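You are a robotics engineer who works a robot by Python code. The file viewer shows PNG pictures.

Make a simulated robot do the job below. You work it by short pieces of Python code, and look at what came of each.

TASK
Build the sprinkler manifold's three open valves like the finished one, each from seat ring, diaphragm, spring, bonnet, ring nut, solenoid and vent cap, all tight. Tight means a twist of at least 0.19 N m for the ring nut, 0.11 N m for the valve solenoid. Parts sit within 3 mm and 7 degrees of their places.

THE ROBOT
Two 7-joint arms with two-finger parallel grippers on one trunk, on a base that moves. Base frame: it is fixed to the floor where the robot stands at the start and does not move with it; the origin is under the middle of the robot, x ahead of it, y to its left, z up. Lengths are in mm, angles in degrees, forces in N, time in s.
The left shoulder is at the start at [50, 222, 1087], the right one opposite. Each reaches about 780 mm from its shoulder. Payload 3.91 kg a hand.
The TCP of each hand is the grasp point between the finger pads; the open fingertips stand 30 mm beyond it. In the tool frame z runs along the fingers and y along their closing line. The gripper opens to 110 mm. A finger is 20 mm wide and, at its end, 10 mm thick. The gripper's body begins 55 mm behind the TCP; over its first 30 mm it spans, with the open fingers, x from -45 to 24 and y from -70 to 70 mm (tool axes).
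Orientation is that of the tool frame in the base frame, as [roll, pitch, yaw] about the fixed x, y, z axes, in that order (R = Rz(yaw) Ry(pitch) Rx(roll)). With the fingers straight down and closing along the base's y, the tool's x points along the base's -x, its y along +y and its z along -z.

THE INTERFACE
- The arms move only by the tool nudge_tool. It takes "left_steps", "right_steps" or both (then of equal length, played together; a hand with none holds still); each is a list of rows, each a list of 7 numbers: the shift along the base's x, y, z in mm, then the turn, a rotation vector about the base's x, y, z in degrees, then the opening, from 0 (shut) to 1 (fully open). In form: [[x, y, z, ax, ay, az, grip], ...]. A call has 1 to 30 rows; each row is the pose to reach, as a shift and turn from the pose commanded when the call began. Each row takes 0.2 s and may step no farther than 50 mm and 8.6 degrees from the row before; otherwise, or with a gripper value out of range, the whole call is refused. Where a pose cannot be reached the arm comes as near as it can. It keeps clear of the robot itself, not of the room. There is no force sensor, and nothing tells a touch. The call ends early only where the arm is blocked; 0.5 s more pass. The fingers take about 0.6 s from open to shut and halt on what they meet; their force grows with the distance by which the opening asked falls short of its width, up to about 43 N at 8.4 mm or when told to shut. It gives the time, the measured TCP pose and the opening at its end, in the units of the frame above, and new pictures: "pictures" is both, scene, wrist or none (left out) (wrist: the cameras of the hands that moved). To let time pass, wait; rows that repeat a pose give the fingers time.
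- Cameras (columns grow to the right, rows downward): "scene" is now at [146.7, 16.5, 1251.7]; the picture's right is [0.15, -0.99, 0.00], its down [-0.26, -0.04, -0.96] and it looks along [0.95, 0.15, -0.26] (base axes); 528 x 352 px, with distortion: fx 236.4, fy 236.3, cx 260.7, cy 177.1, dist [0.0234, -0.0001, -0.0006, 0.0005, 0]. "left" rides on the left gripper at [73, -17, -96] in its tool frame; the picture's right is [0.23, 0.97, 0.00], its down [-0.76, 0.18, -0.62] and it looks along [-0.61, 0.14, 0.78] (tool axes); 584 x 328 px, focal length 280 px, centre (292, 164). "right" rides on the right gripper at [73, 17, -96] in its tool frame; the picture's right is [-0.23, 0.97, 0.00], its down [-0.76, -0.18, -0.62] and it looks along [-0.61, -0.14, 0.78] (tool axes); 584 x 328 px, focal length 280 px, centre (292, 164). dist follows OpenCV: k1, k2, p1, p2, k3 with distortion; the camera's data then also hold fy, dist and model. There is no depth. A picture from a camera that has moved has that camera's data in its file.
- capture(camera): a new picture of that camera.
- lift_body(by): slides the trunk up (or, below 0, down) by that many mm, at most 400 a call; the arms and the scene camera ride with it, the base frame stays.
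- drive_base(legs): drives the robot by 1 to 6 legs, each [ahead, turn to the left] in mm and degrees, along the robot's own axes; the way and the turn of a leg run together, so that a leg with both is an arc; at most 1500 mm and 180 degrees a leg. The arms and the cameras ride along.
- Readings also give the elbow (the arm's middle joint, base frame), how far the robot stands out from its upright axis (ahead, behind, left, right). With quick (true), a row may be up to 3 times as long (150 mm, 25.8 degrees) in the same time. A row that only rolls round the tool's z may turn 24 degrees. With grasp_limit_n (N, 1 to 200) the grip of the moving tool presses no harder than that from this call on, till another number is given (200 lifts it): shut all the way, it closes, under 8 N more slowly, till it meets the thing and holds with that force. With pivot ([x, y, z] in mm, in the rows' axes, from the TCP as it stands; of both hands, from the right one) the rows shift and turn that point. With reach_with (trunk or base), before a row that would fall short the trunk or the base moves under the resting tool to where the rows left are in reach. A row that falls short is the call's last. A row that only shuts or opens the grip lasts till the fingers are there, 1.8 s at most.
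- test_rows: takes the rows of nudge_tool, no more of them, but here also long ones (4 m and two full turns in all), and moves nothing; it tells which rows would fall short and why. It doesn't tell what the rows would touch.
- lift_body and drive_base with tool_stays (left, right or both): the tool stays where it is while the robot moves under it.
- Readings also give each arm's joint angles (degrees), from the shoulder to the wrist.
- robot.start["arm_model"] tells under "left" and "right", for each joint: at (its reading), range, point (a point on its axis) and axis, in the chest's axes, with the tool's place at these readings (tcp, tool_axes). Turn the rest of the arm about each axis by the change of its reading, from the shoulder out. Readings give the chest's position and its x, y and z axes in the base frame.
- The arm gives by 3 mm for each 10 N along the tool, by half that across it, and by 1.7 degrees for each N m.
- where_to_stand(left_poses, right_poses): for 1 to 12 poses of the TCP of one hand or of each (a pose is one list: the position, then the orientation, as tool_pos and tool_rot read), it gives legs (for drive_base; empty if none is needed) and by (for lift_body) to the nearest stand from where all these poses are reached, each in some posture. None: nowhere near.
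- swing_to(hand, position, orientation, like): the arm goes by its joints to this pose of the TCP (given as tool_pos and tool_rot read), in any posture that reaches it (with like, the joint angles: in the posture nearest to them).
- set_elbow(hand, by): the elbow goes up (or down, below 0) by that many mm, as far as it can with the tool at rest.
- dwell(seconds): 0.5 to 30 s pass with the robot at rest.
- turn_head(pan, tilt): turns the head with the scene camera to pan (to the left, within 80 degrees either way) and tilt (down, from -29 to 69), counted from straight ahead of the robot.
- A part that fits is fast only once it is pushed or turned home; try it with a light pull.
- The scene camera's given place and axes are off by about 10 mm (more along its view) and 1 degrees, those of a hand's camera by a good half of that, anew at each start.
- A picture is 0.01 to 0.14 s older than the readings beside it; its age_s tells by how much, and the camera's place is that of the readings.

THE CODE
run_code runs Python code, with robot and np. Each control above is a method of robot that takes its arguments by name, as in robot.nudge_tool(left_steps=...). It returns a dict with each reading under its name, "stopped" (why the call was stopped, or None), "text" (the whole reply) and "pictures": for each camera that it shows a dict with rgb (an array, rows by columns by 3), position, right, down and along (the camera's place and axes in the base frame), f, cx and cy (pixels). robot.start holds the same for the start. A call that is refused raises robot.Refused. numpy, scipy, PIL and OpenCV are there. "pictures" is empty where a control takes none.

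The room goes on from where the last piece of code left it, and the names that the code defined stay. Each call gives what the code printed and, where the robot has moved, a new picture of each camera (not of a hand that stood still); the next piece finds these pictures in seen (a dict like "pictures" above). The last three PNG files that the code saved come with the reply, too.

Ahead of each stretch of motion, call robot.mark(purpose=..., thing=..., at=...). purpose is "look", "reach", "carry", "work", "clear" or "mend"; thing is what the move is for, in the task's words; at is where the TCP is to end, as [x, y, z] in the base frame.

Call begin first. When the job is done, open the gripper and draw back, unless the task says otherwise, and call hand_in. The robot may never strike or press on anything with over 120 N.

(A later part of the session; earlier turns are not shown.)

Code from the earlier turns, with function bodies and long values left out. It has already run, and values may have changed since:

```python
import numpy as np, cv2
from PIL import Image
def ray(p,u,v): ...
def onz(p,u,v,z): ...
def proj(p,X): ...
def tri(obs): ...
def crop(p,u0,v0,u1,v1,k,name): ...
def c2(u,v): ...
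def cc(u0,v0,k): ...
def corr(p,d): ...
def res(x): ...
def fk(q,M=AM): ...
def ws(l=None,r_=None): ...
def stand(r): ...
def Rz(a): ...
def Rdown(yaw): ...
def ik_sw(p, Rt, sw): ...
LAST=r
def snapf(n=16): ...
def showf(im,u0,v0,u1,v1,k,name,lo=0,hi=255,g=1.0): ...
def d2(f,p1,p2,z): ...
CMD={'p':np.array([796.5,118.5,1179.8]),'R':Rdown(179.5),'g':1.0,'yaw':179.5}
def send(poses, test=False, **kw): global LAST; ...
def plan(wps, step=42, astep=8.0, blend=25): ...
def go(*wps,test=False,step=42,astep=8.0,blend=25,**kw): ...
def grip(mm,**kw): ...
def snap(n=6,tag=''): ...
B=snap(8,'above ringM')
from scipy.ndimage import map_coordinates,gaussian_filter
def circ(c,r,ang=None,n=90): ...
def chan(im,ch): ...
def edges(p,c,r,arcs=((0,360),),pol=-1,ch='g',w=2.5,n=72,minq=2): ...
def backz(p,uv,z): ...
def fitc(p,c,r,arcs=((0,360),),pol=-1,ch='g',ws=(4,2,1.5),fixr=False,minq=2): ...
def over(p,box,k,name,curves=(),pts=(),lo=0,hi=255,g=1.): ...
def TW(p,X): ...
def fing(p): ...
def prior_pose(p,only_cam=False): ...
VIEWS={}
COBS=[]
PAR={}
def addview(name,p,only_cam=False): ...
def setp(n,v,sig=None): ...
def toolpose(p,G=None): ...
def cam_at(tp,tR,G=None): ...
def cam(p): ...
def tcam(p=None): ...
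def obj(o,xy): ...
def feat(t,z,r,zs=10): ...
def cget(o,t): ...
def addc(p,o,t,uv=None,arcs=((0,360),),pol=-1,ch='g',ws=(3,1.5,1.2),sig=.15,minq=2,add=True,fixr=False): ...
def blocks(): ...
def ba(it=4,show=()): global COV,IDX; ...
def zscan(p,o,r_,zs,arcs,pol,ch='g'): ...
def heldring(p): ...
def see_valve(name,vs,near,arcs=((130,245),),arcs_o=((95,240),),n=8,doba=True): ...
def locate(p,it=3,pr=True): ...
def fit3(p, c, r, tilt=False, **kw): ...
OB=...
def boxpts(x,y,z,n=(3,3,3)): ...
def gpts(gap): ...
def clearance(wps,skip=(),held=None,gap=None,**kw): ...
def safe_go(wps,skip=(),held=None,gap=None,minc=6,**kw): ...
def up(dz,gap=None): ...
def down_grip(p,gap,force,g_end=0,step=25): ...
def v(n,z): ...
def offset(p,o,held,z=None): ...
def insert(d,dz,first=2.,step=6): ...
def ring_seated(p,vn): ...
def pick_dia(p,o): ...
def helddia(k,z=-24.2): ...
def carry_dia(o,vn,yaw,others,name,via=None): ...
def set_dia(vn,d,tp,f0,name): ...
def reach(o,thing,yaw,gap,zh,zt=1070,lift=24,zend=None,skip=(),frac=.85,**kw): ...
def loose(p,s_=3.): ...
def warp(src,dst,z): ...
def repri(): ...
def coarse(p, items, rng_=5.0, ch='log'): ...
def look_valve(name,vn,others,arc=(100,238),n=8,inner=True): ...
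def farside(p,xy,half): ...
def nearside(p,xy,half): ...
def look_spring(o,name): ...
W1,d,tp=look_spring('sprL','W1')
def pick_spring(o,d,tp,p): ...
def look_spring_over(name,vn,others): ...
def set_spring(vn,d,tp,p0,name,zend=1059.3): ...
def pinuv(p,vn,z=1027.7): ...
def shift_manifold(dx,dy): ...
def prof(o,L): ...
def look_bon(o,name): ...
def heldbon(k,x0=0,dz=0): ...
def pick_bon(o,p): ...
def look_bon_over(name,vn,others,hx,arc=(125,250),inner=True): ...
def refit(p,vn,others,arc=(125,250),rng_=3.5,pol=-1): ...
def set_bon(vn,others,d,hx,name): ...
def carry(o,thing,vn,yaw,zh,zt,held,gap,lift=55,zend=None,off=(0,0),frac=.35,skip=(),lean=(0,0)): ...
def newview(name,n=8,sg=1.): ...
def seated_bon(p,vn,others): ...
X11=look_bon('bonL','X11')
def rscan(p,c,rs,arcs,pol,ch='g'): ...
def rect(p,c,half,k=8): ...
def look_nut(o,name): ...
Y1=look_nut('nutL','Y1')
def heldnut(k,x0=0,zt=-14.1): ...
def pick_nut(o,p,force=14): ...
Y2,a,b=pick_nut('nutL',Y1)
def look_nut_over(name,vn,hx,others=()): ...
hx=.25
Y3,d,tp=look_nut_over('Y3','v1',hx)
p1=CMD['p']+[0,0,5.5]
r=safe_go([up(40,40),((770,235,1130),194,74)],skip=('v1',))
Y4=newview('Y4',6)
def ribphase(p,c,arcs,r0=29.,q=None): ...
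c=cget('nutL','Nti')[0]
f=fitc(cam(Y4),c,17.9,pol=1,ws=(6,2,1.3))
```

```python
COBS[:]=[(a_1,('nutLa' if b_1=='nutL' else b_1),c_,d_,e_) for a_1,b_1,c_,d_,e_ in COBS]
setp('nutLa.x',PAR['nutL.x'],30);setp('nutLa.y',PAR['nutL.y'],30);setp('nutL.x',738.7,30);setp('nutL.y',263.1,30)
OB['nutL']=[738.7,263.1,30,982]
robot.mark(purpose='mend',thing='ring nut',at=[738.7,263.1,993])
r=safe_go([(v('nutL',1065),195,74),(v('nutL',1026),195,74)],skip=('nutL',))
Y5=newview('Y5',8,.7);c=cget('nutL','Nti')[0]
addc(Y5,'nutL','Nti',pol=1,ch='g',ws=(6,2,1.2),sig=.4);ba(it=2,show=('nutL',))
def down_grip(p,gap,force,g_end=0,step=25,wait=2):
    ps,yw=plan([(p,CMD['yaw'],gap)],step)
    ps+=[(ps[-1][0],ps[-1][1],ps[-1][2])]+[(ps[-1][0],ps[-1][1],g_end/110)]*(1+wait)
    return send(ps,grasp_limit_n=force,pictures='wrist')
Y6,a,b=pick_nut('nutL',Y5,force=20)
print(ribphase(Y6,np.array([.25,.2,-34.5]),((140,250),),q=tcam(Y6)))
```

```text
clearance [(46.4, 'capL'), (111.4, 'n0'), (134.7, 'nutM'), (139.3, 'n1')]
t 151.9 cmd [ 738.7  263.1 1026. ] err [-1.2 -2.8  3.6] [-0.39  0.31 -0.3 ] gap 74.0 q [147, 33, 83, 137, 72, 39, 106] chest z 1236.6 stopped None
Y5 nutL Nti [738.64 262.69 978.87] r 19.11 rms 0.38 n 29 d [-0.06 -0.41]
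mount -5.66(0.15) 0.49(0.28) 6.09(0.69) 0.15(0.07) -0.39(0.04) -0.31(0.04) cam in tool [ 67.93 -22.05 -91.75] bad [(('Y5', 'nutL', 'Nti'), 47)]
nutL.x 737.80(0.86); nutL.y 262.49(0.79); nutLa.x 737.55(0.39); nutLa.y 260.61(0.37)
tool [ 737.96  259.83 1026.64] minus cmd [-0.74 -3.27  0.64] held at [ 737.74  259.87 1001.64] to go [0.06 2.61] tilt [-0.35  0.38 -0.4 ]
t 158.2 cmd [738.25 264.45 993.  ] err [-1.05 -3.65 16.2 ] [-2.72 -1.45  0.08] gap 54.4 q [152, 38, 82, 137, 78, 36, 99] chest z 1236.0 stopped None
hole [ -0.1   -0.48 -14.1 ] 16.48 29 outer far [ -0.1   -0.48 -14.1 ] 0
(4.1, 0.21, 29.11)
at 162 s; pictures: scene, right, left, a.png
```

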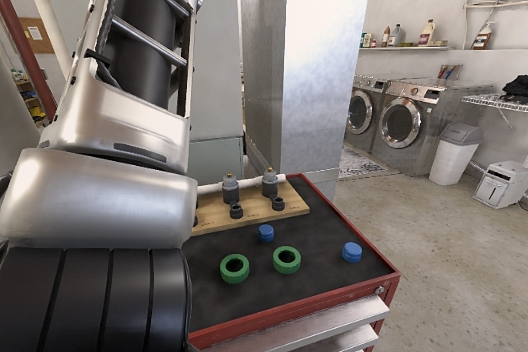

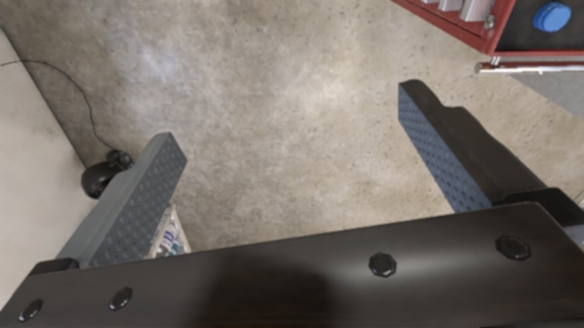

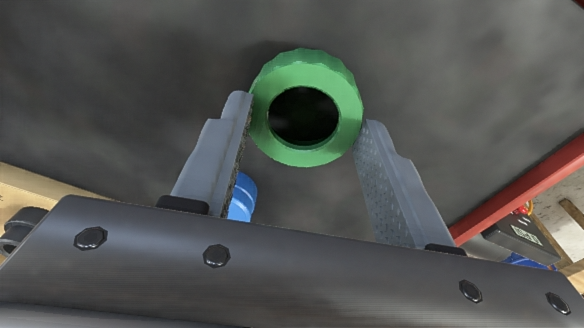

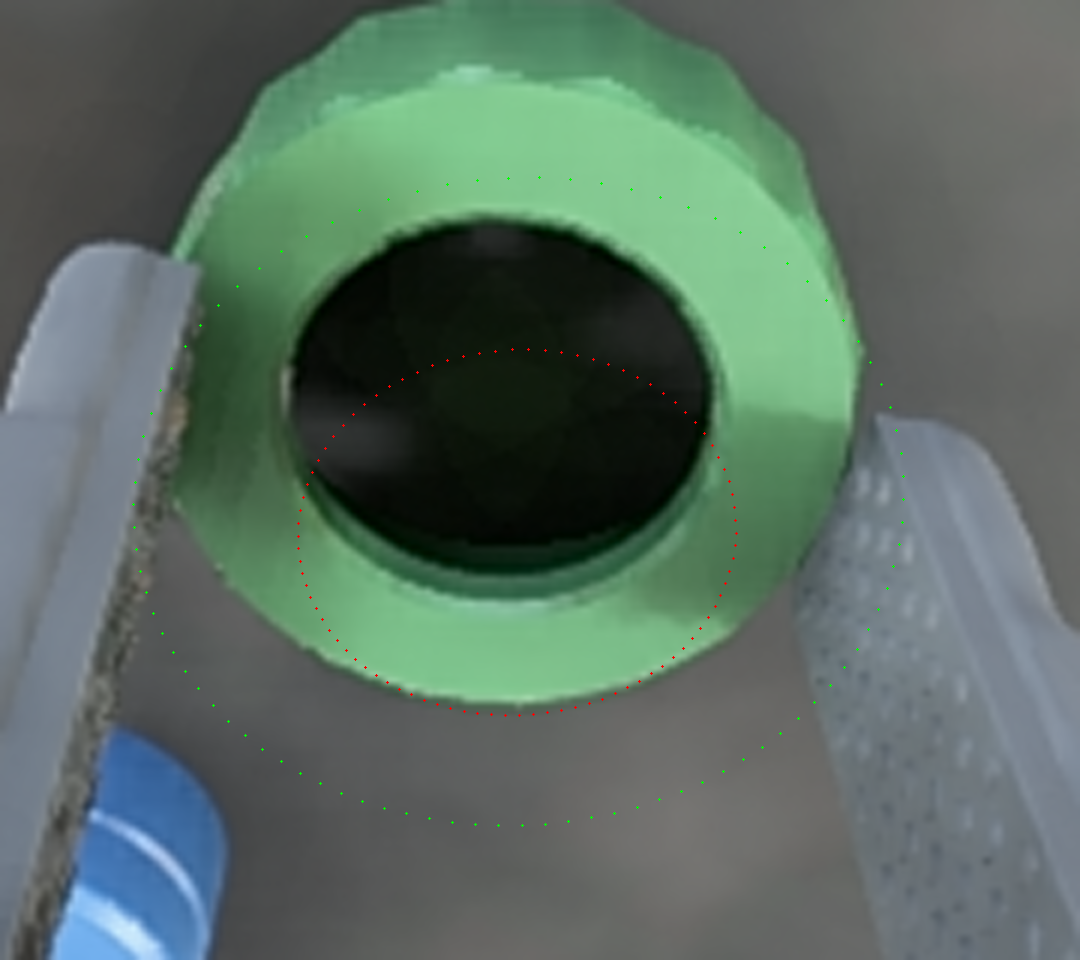

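```python
robot.mark(purpose='mend',thing='ring nut',at=[738.3,264.4,1024])
p1=CMD['p'].copy()
r=send([(p1+[0,0,15],CMD['R'],54/110),(p1+[0,0,26],CMD['R'],66/110),(p1+[0,0,31],CMD['R'],80/110)],grasp_limit_n=200,pictures='wrist')
COBS[:]=[c_ for c_ in COBS if c_[0]!='Y5']
Y7=newview('Y7',8,.7)
for i in range(6): PAR[f'Y5.{i}']=0
c=cget('nutL','Nti')[0]
Image.fromarray(np.hstack([over(cam(p),(230,20,400,180),5,None,[circ(c,17.9),circ(c,28.8)],g=.8) for p in (Y5,Y7)])).save('a.png')
print(LAST['text'])
```

```text
t 164.5 cmd [ 738.25  264.45 1024.  ] err [0.25 0.95 1.1 ] [-0.07 -0.12 -0.  ] gap 80.2 q [148, 34, 82, 137, 72, 38, 105] chest z 1235.7 stopped None
clock: 164.5
left_tool_pos: [738.5, 265.4, 1025.1]
left_tool_rot: [-179.9, 0.1, -165.0]
left_finger_gap: 80.2
left_joint angles: [148.2, 33.7, 82.2, 137.1, 72.1, 38.1, 104.9]
left_elbow: [721.1, 83.9, 1438.1]
right_tool_pos: [301.2, -193.2, 1371.4]
right_tool_rot: [179.9, 0.0, 104.4]
right_finger_gap: 110.1
right_joint angles: [131.5, 21.7, -79.5, 85.2, -49.9, 115.2, -103.3]
right_elbow: [42.1, -183.6, 1428.2]
left joints allow a turn about the tool's z of: [290.0, -70.0]
trunk travel left (down, up): [-479.0, 4.0]
robot x, y, heading: [285.1, 150.9, -75.3]
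stands out: [379.0, 293.0, 513.0, 380.0]
chest position: [285.7, 149.3, 1235.7]
chest axes: [[0.2504, -0.9681, 0.0], [0.9681, 0.2504, 0.0], [0.0, 0.0, 1.0]]
head pan, tilt: [60.1, 28.0]
at 164 s; pictures: scene, right, left, a.png
```

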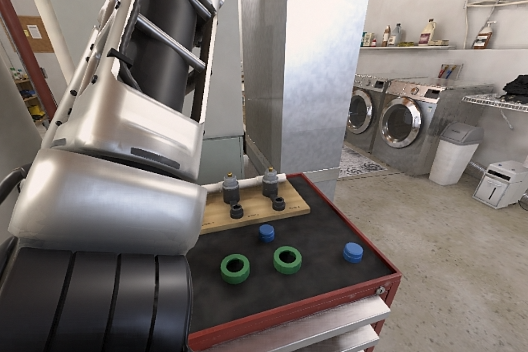

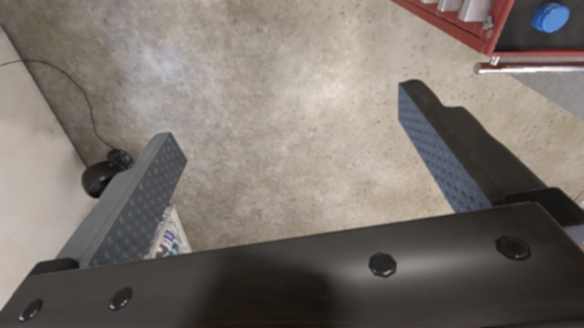

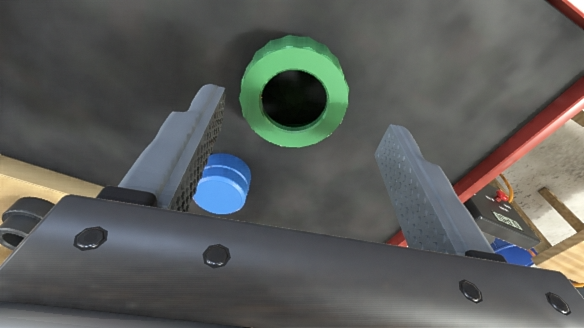

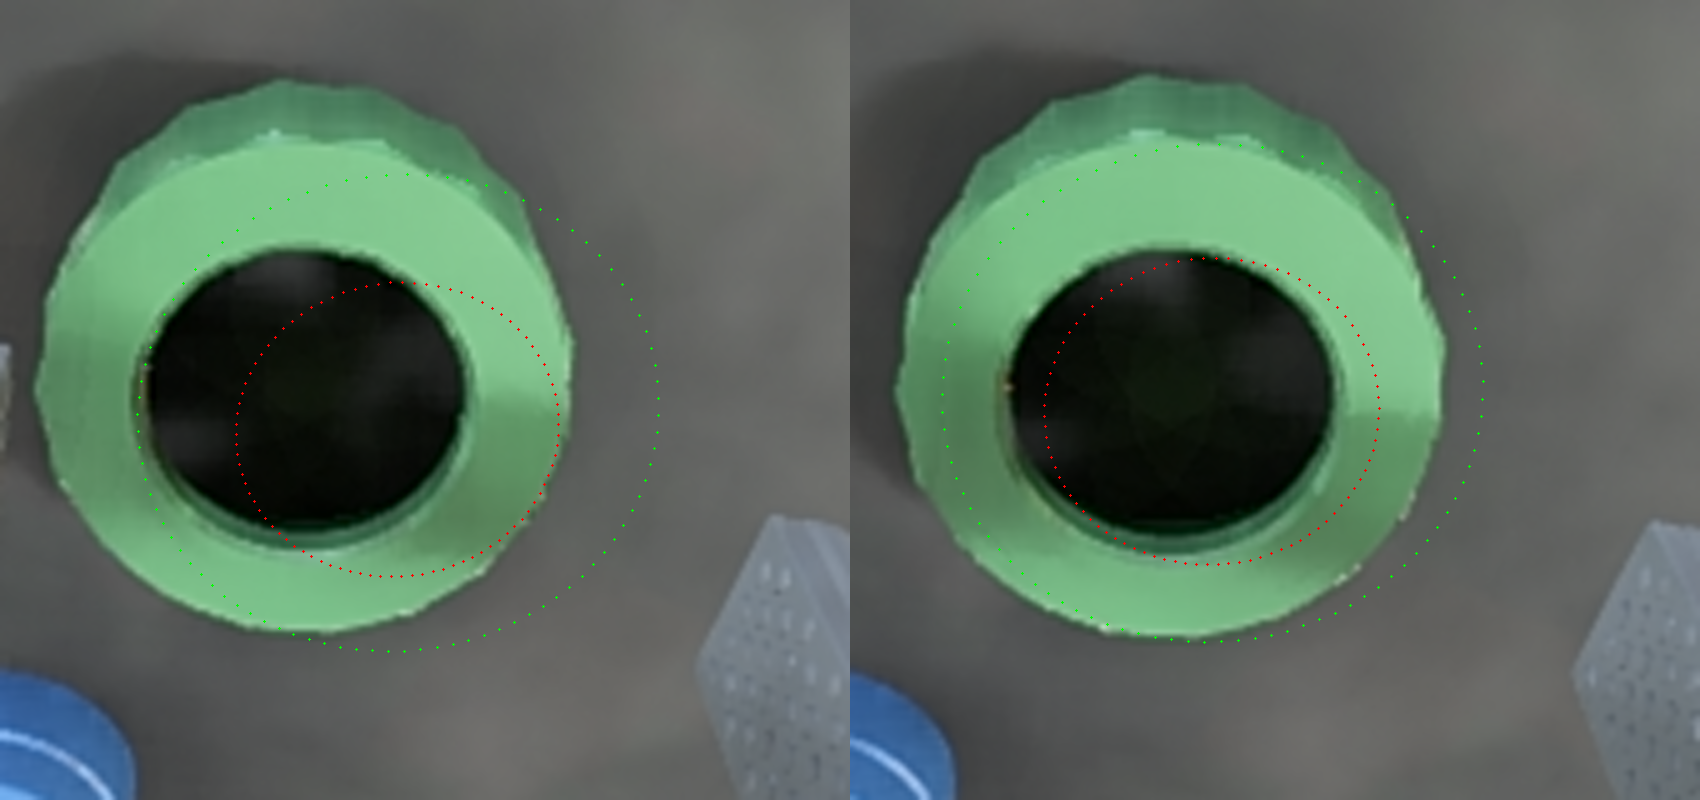

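```python
def centroid_top(p,guess,z,r_,ch='blue',pol=-1):
    q=cam(p);best=None;I=gaussian_filter(chan(p['f32'],ch),.5);c=np.r_[guess[:2],z];ang=np.arange(0,360,6.) if ch!='blue' else np.arange(*farside(p,c,80)[0],5.)
    for dx in np.arange(-14,14.1,.5):
        for dy in np.arange(-14,14.1,.5):
            a,b=proj(q,circ(c+[dx,dy,0],r_+.5,ang)),proj(q,circ(c+[dx,dy,0],r_-.5,ang))
            sc=np.clip((map_coordinates(I,[a[:,1],a[:,0]],order=1,mode='nearest')-map_coordinates(I,[b[:,1],b[:,0]],order=1,mode='nearest'))*pol,-30,30).mean()
            if best is None or sc>best[0]: best=(round(sc,1),c+[dx,dy,0])
    return best
for p in (Y1,Y4,Y5,Y7):
    print(p['name'],'nut',centroid_top(p,[738,260],978.9,17.9,'g',1),'cap',centroid_top(p,[822,243],982,19.3),'tool',toolpose(p)[0])
for p in (W1,X11,B): print(p['name'],'cap',centroid_top(p,[822,243],982,19.3))
Image.fromarray(np.hstack([over(cam(p),(170,120,290,230),5,None,[circ([822,243,982],19.3)],g=.8) for p in (Y1,Y5,Y7)])).save('a.png')
```

```text
Y1 nut (np.float32(29.0), array([738. , 261. , 978.9])) cap (np.float32(30.0), array([822.5, 244.5, 982. ])) tool [ 739.07  255.87 1025.31]
Y4 nut (np.float32(27.2), array([741.5, 252.5, 978.9])) cap (np.float32(29.9), array([822. , 244.5, 982. ])) tool [ 772.07  235.34 1131.06]
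Y5 nut (np.float32(29.6), array([739.5, 252. , 978.9])) cap (np.float32(26.1), array([821. , 244.5, 982. ])) tool [ 737.96  259.83 1028.89]
Y7 nut (np.float32(28.9), array([738.5, 258. , 978.9])) cap (np.float32(26.9), array([821. , 245.5, 982. ])) tool [ 739.33  265.14 1024.77]
W1 cap (np.float32(29.9), array([822. , 244.5, 982. ]))
X11 cap (np.float32(29.3), array([821.5, 245. , 982. ]))
B cap (np.float32(11.0), array([822. , 244.5, 982. ]))
at 164 s; pictures: a.png
```

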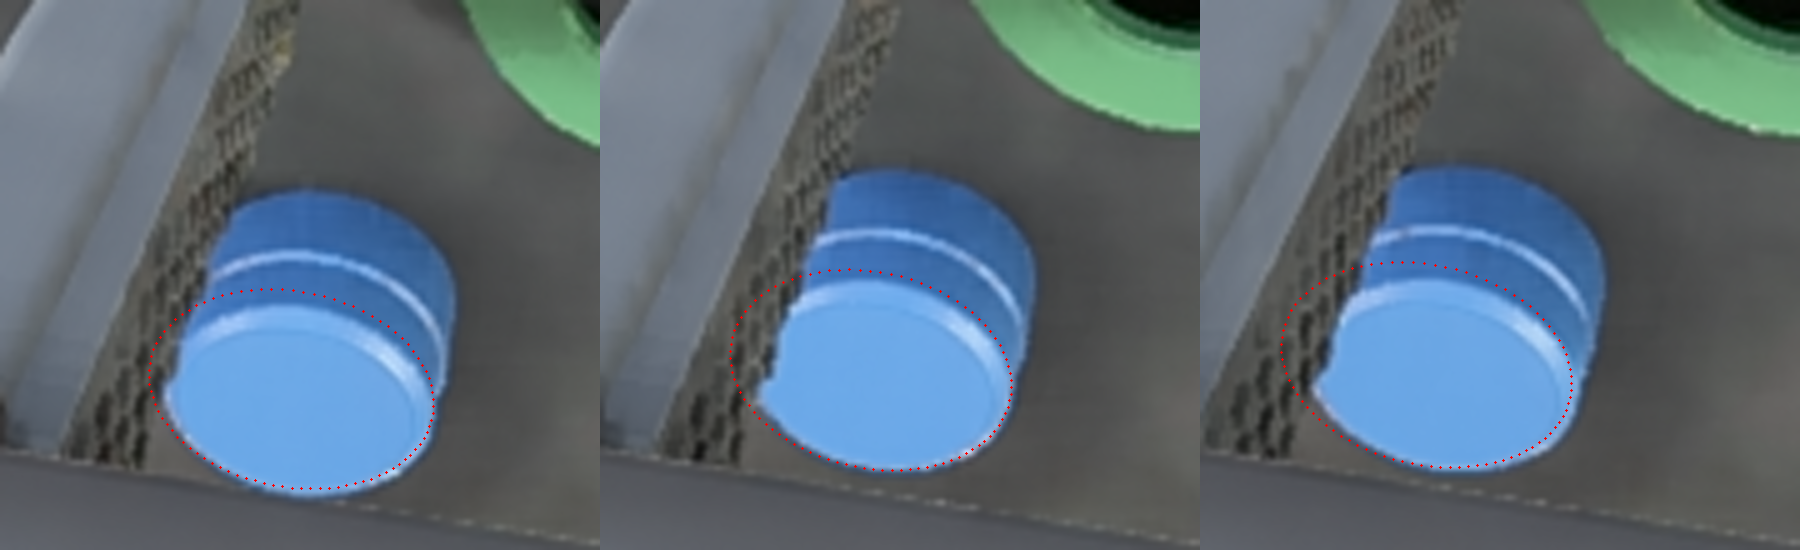

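```python
def look_nut(o,p):
    sc,c=centroid_top(p,v(o,0),PAR['Nti.z'],17.9,'g',1)
    f=fitc(cam(p),c,17.9,pol=1,ch='g',ws=(2,1.5,1.2));print(o,sc,f['c'],f['r'],f['rms'],f['n'])
    assert f['n']>55 and abs(f['r']-17.9)<.5
    tp=toolpose(p)[0];print('tool',tp,'minus cmd',tp-p['cp'])
    return f['c'],tp
def grip_at(tg,gap,force,step=25,wait=2):
    go((tg,CMD['yaw'],gap),step=step)
    assert abs(LAST['left_tool_pos'][2]-tg[2])<4.5,'blocked'
    return send([(CMD['p'],CMD['R'],0)]*(1+wait),grasp_limit_n=force,pictures='wrist')
c,tp=look_nut('nutL',Y7)
print('ribs',ribphase(Y7,np.r_[c[:2],958.5],nearside(Y7,c,55)))
e=tp-Y7['cp'];tg=np.r_[c[:2]-.4*e[:2],993]
grip_at(tg,76,24)
Y8=snap(8,'nutL gripped');a,b=heldnut(Y8)
print(ribphase(Y8,np.array([a['c'][0],.2,-34.5]),((140,250),),q=tcam(Y8)))
over(tcam(Y8),(220,50,400,210),6,'a.png',[circ(a['c'],a['r']),circ(a['c'],28.8)],g=.8)
```

```text
nutL 28.7 [738.97 258.12 979.08] 17.67846493507752 0.15405681179258512 70
tool [ 739.33  265.14 1024.77] minus cmd [1.08 0.7  0.77]
ribs (12.0, 0.22, 28.58)
t 165.7 cmd [738.54 257.84 993.  ] err [0.36 0.36 1.2 ] [-0.1  -0.03  0.  ] gap 76.2 q [151, 39, 87, 137, 81, 32, 99] chest z 1235.7 stopped None
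t 167.2 cmd [738.54 257.84 993.  ] err [0.56 0.56 1.5 ] [-0.07 -0.12 -0.  ] gap 57.9 q [151, 39, 87, 137, 80, 32, 99] chest z 1235.7 stopped None
hole [ -0.81  -0.29 -14.1 ] 17.54 71 outer far [ -0.6   -0.19 -14.1 ] 16
(20.1, 0.19, 28.26)
at 167 s; pictures: scene, left, a.png
```

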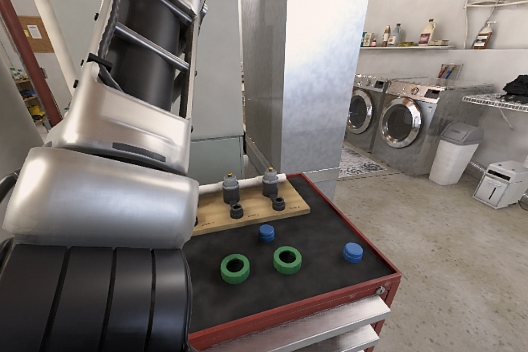

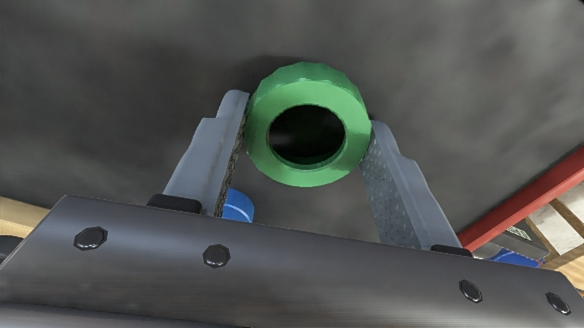

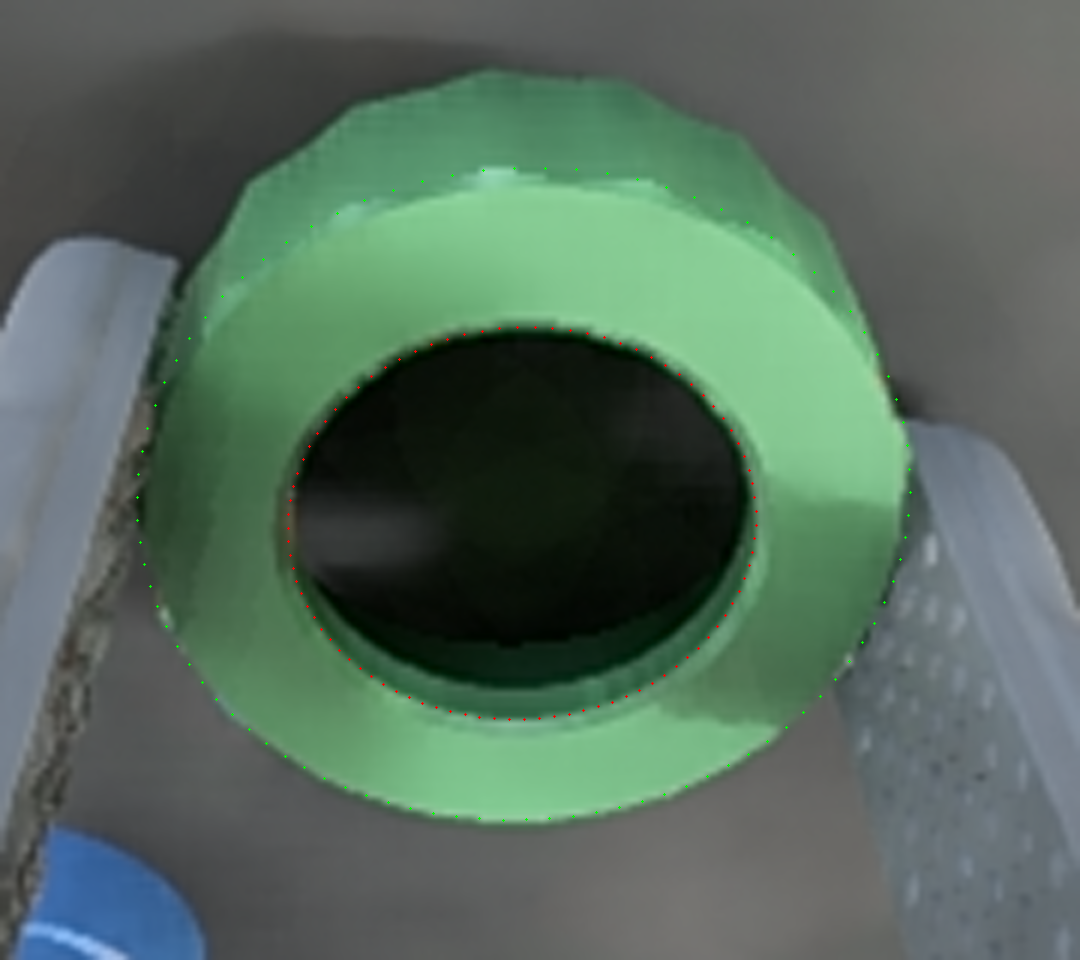

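```python
robot.mark(purpose='carry',thing='ring nut',at=[985.9,136.4,1050.])
p0=CMD['p'].copy()
r=send([(p0+[0,0,z],CMD['R'],0) for z in (4,11,20)],pictures='wrist')
p=newview('Y9',6,.8)
a,b=heldnut(p,0,-15)
over(tcam(p),(120,0,480,300),3,'a.png',[circ(a['c'],a['r']),circ(b['c'],28.8)],g=.7)
```

```text
t 168.3 cmd [ 738.54  257.84 1013.  ] err [-0.64  0.46  2.4 ] [-0.07 -0.12 -0.  ] gap 57.9 q [149, 35, 85, 138, 75, 35, 104] chest z 1235.9 stopped None
hole [ -0.32  -0.17 -15.  ] 17.79 63 outer far [  0.25  -0.02 -15.  ] 16
at 168 s; pictures: scene, left, a.png
```

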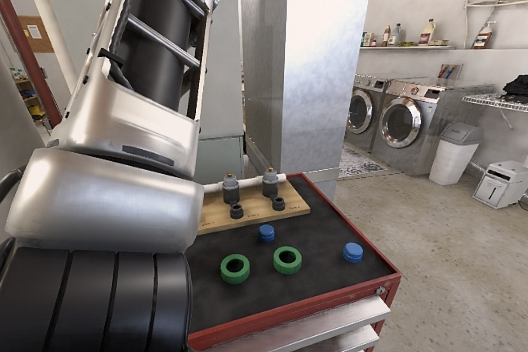

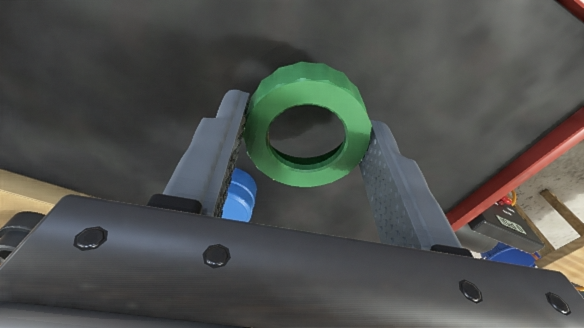

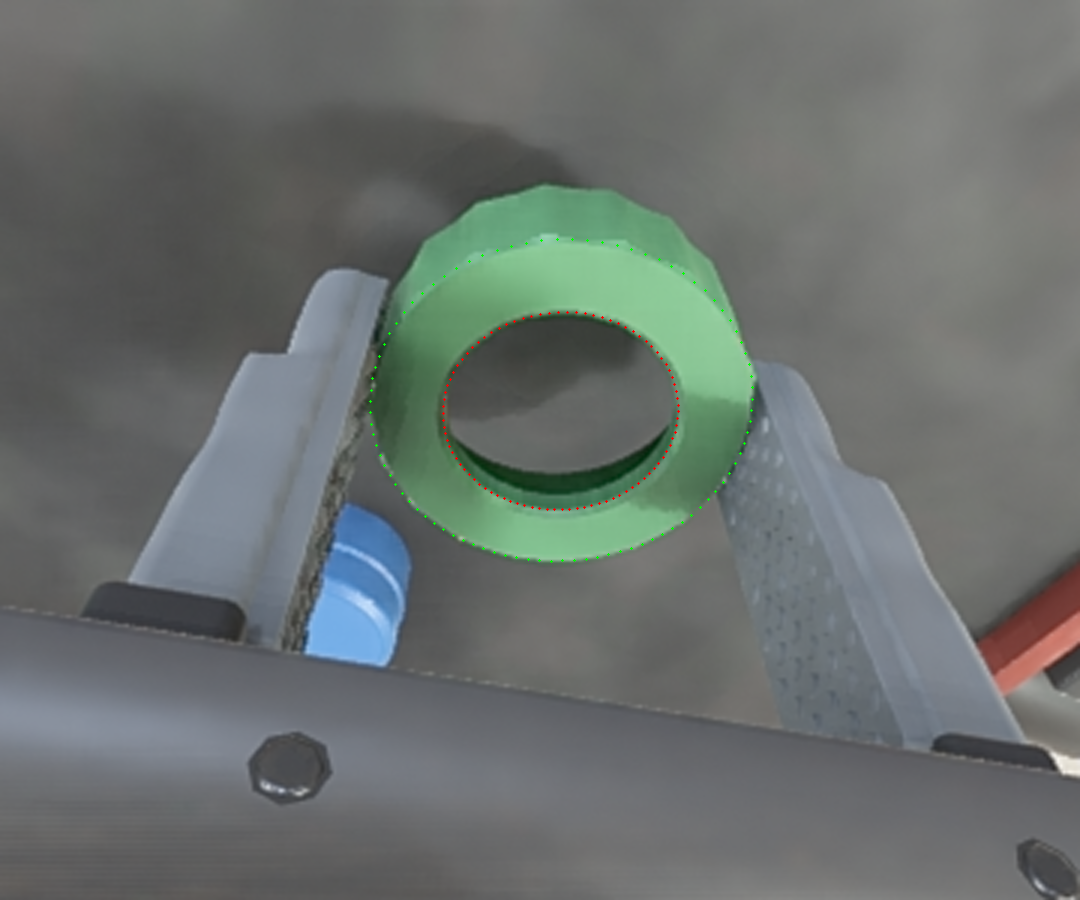

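```python
hx=.3
carry('nutL','ring nut','v1',194,1081,1122,(30,38),58,lift=52,zend=1051,off=(hx,.2))
p,d,tp=look_nut_over('Y10','v1',hx)
```

```text
clearance [(33.5, 'capL'), (46.4, 'v0'), (48.5, 'v2'), (49.1, 'n1')]
t 171.0 cmd [ 985.69  136.18 1081.  ] err [ 0.51 -0.28  1.3 ] [-0.19 -0.05  0.2 ] gap 57.9 q [122, 35, 98, 80, 58, 70, 163] chest z 1235.5 stopped None
Y10 b1 studv [ 987.01  135.68 1062.6 ] r 5.73 rms 0.13 n 36 d [ 0.86 -1.19]
 located [ 985.47  137.27 1082.19] minus cmd [-0.23  1.09  1.19] rot [-0.22 -0.03  0.14] view corr [-0.98  1.08  0.24]
hole [ -0.97  -0.32 -14.1 ] 17.72 60 outer far [ -0.7    0.01 -14.1 ] 16
tool [ 985.47  137.27 1082.19] minus cmd [-0.23  1.09  1.19] held at [ 985.73  137.44 1057.19] to go [ 0.21 -0.99] tilt [-0.22 -0.03  0.14]
at 171 s; pictures: scene, left, b.png
```

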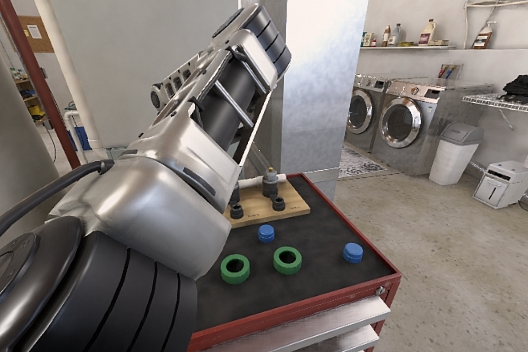

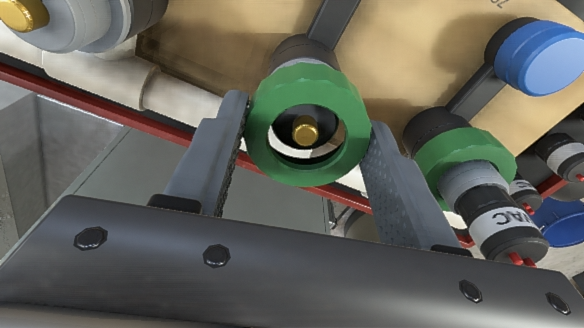

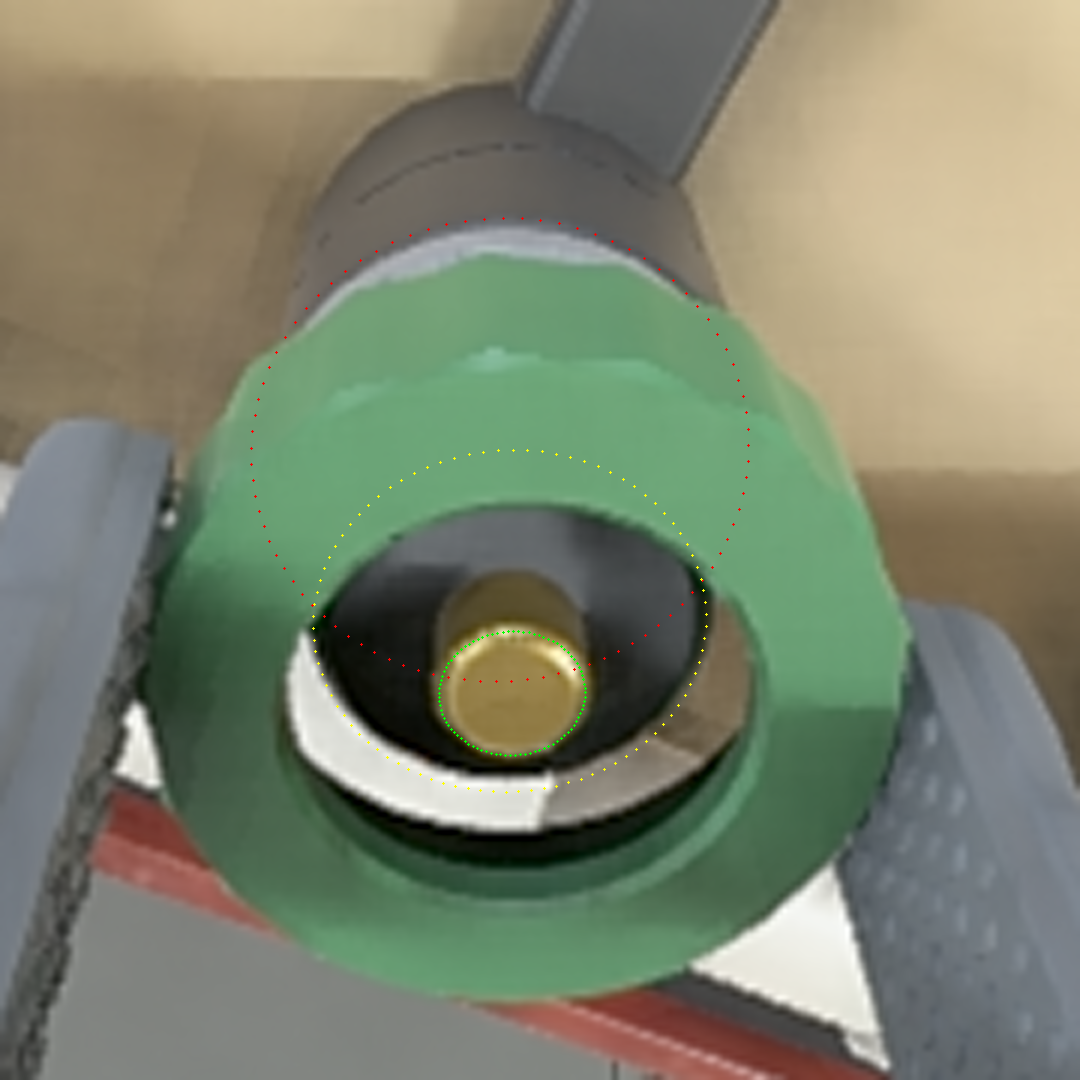

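```python
r=insert((.3,-.85),-25,first=2,step=6)
p=newview('Y11',6,.8)
a,b=heldnut(p,.3,-16)
over(cam(p),(200,20,420,220),5,'a.png',[circ(*cget('b1','studv')),circ(v('b1',1053.2),16.2)],g=.7)
```

```text
t 172.4 cmd [ 985.99  135.33 1056.  ] err [0.31 0.77 2.2 ] [ 0.32 -0.02  0.2 ] gap 57.9 q [120, 36, 101, 80, 59, 68, 163] chest z 1237.0 stopped None
hole [  0.88   0.29 -16.  ] 18.97 53 outer far [  0.6    0.23 -16.  ] 16
at 172 s; pictures: scene, left, a.png
```

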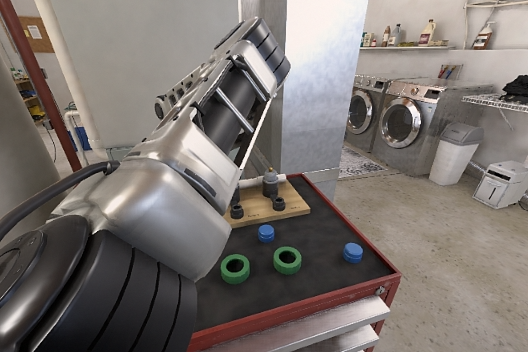

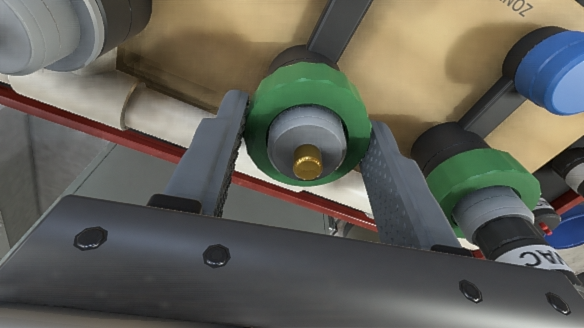

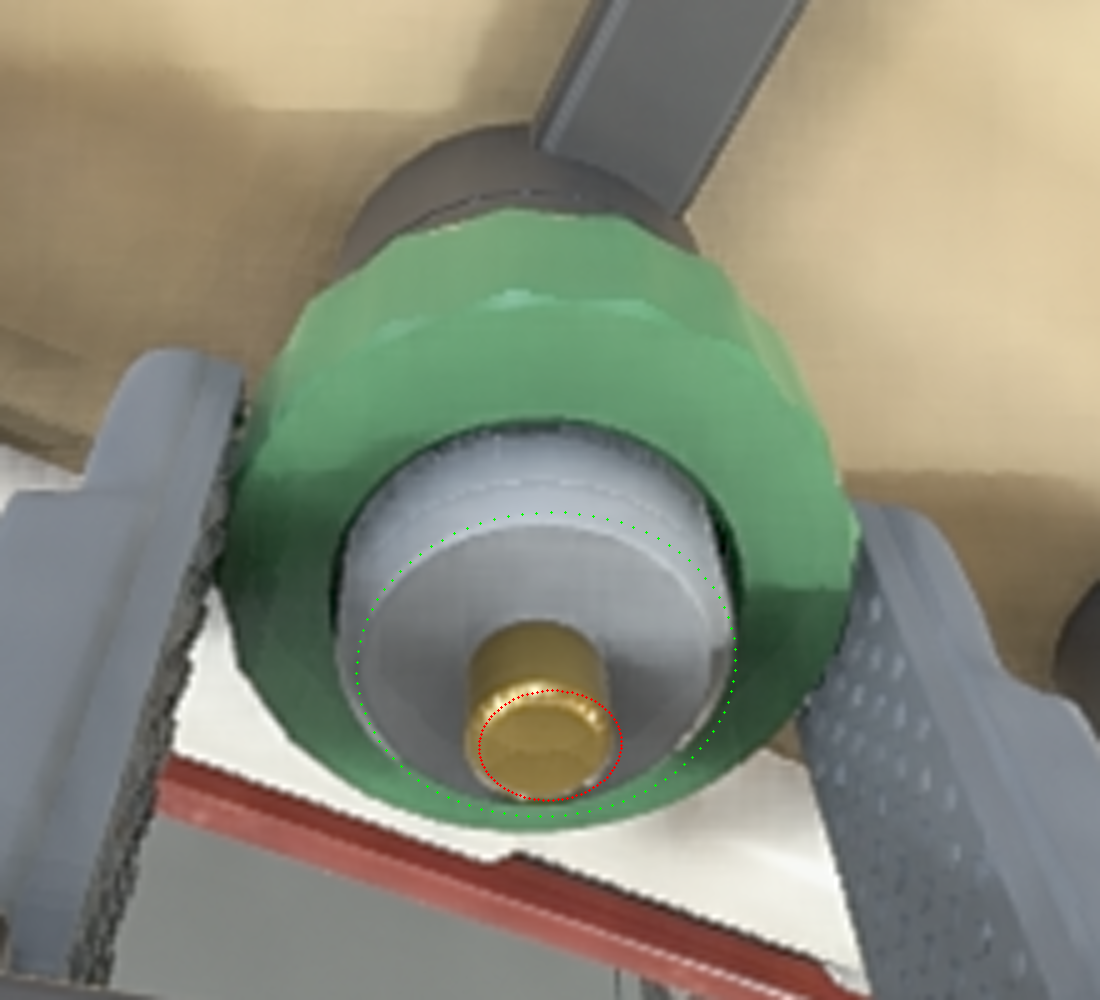

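```python
def loc_stud(p,bn,w=6):
    c=cget(bn,'studv')[0]
    addc(p,bn,'studv',ch='red',arcs=farside(p,c,90),ws=(w,3,1.5),sig=.25,fixr=True);return locate(p)
loc_stud(p,'b1');offset(p,'v1',[hx,.2,-25])
p0=CMD['p'].copy()
r=send([(p0+[0,0,-2.5],CMD['R'],0),(p0+[0,0,-4.5],CMD['R'],0)],pictures='wrist')
p=newview('Y12',6,.8);loc_stud(p,'b1');offset(p,'v1',[hx,.2,-25])
print(fitc(tcam(p),[.3,.2,-16],28.8,arcs=((-25,55),),ws=(3,1.5),ch='green',fixr=True)['c'])
over(cam(p),(200,20,420,220),5,'a.png',[circ(*cget('b1','studv')),circ(v('b1',1053.2),16.2)],g=.7)
```

```text
Y11 b1 studv [ 986.44  136.   1062.6 ] r 5.73 rms 0.11 n 36 d [ 0.29 -0.87]
 located [ 985.19  136.66 1058.17] minus cmd [-0.8   1.33  2.17] rot [ 0.22 -0.01  0.16] view corr [-0.51  0.72  0.28]
tool [ 985.19  136.66 1058.17] minus cmd [-0.8   1.33  2.17] held at [ 985.44  137.02 1033.18] to go [ 0.5  -0.58] tilt [ 0.22 -0.01  0.16]
t 172.9 cmd [ 985.99  135.33 1051.5 ] err [0.31 0.77 6.6 ] [ 0.22 -0.05  0.2 ] gap 57.9 q [120, 36, 102, 80, 59, 68, 162] chest z 1237.6 stopped None
Y12 b1 studv [ 986.47  136.   1062.6 ] r 5.73 rms 0.10 n 36 d [ 0.32 -0.87]
 located [ 985.28  136.74 1057.98] minus cmd [-0.71  1.41  6.48] rot [ 0.14 -0.06  0.14] view corr [-0.45  0.78  0.17]
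tool [ 985.28  136.74 1057.98] minus cmd [-0.71  1.41  6.48] held at [ 985.55  137.07 1032.98] to go [ 0.39 -0.62] tilt [ 0.14 -0.06  0.14]
[  0.61   0.25 -16.  ]
at 173 s; pictures: scene, a.png
```

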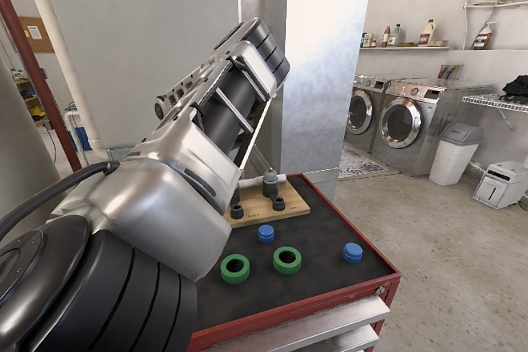

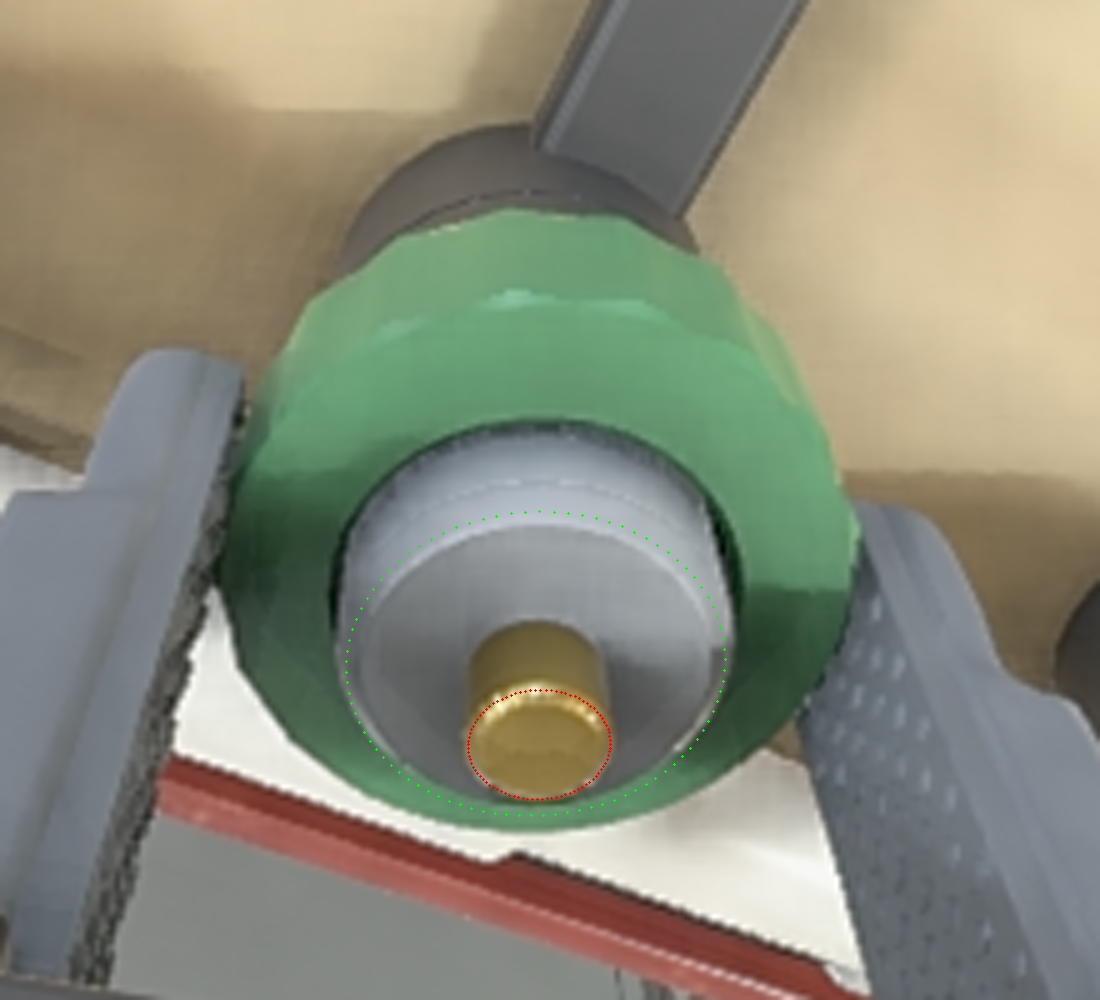

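```python
print(list(VIEWS.keys()))
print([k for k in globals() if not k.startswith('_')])
sc=robot.capture(camera='scene')['pictures']['scene']
print({k:v_ for k,v_ in sc.items() if k!='rgb'})
s0=robot.start['pictures']['scene']
Image.fromarray(s0['rgb']).resize((1056,704),Image.BICUBIC).save('a.png')
Image.fromarray(sc['rgb']).resize((1584,1056),Image.BICUBIC).save('b.png')
```

```text
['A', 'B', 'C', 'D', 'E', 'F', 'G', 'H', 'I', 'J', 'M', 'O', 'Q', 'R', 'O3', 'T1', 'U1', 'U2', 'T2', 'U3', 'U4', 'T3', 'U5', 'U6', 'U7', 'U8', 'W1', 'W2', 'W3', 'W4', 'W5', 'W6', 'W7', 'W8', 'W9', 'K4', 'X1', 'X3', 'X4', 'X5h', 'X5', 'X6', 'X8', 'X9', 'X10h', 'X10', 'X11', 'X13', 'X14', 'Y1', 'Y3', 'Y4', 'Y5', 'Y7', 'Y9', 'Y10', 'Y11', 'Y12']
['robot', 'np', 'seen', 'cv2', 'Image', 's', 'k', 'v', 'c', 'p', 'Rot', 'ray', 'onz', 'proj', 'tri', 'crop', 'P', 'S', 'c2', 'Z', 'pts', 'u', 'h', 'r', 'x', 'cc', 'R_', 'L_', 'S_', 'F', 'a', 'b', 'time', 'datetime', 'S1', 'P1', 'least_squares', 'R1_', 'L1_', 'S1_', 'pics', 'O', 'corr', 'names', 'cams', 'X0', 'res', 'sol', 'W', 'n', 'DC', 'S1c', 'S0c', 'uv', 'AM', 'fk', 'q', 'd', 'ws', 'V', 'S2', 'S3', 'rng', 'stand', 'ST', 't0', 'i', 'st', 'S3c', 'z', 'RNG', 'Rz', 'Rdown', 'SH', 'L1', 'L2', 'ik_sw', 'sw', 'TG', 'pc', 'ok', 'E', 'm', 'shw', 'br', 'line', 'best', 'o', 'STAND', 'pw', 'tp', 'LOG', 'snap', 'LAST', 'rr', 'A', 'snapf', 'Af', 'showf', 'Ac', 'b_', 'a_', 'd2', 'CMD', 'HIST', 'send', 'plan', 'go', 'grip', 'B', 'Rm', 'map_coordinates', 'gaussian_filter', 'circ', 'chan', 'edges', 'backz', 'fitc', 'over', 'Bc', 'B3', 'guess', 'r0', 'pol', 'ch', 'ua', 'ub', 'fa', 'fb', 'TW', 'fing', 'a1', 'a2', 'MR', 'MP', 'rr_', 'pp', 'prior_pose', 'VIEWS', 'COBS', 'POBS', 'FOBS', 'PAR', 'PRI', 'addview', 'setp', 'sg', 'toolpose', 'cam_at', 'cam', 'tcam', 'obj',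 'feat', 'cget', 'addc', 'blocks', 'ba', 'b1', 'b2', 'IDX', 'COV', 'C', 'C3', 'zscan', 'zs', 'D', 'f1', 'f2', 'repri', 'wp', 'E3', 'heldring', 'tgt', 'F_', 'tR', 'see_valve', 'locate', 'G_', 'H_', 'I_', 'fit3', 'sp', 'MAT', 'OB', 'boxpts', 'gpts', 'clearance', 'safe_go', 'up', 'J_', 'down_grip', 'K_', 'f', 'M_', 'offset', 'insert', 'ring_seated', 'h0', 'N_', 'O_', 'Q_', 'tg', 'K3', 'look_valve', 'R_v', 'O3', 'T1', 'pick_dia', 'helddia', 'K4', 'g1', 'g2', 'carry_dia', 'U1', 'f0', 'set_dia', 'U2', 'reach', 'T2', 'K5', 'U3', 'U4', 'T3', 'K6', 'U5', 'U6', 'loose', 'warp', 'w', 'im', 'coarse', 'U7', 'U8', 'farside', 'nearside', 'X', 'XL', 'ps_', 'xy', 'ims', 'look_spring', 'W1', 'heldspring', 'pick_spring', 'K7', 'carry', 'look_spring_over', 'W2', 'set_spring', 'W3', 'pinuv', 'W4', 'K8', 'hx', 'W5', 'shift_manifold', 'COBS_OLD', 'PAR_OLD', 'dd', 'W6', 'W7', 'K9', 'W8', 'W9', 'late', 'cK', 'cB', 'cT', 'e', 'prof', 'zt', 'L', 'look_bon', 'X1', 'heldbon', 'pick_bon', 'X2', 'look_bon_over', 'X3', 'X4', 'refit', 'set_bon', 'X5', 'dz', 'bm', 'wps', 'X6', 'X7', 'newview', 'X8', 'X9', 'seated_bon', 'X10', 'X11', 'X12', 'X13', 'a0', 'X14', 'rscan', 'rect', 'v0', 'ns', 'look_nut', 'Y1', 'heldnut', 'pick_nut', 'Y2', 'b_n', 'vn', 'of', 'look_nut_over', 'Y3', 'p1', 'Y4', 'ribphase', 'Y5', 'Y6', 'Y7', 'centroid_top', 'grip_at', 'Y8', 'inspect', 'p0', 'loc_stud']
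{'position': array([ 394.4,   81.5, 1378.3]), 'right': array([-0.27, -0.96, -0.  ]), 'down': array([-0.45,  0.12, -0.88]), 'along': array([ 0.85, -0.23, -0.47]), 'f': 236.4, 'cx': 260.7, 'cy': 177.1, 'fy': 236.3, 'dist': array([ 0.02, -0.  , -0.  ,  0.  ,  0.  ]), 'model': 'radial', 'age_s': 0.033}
at 173 s; pictures: a.png, b.png
```

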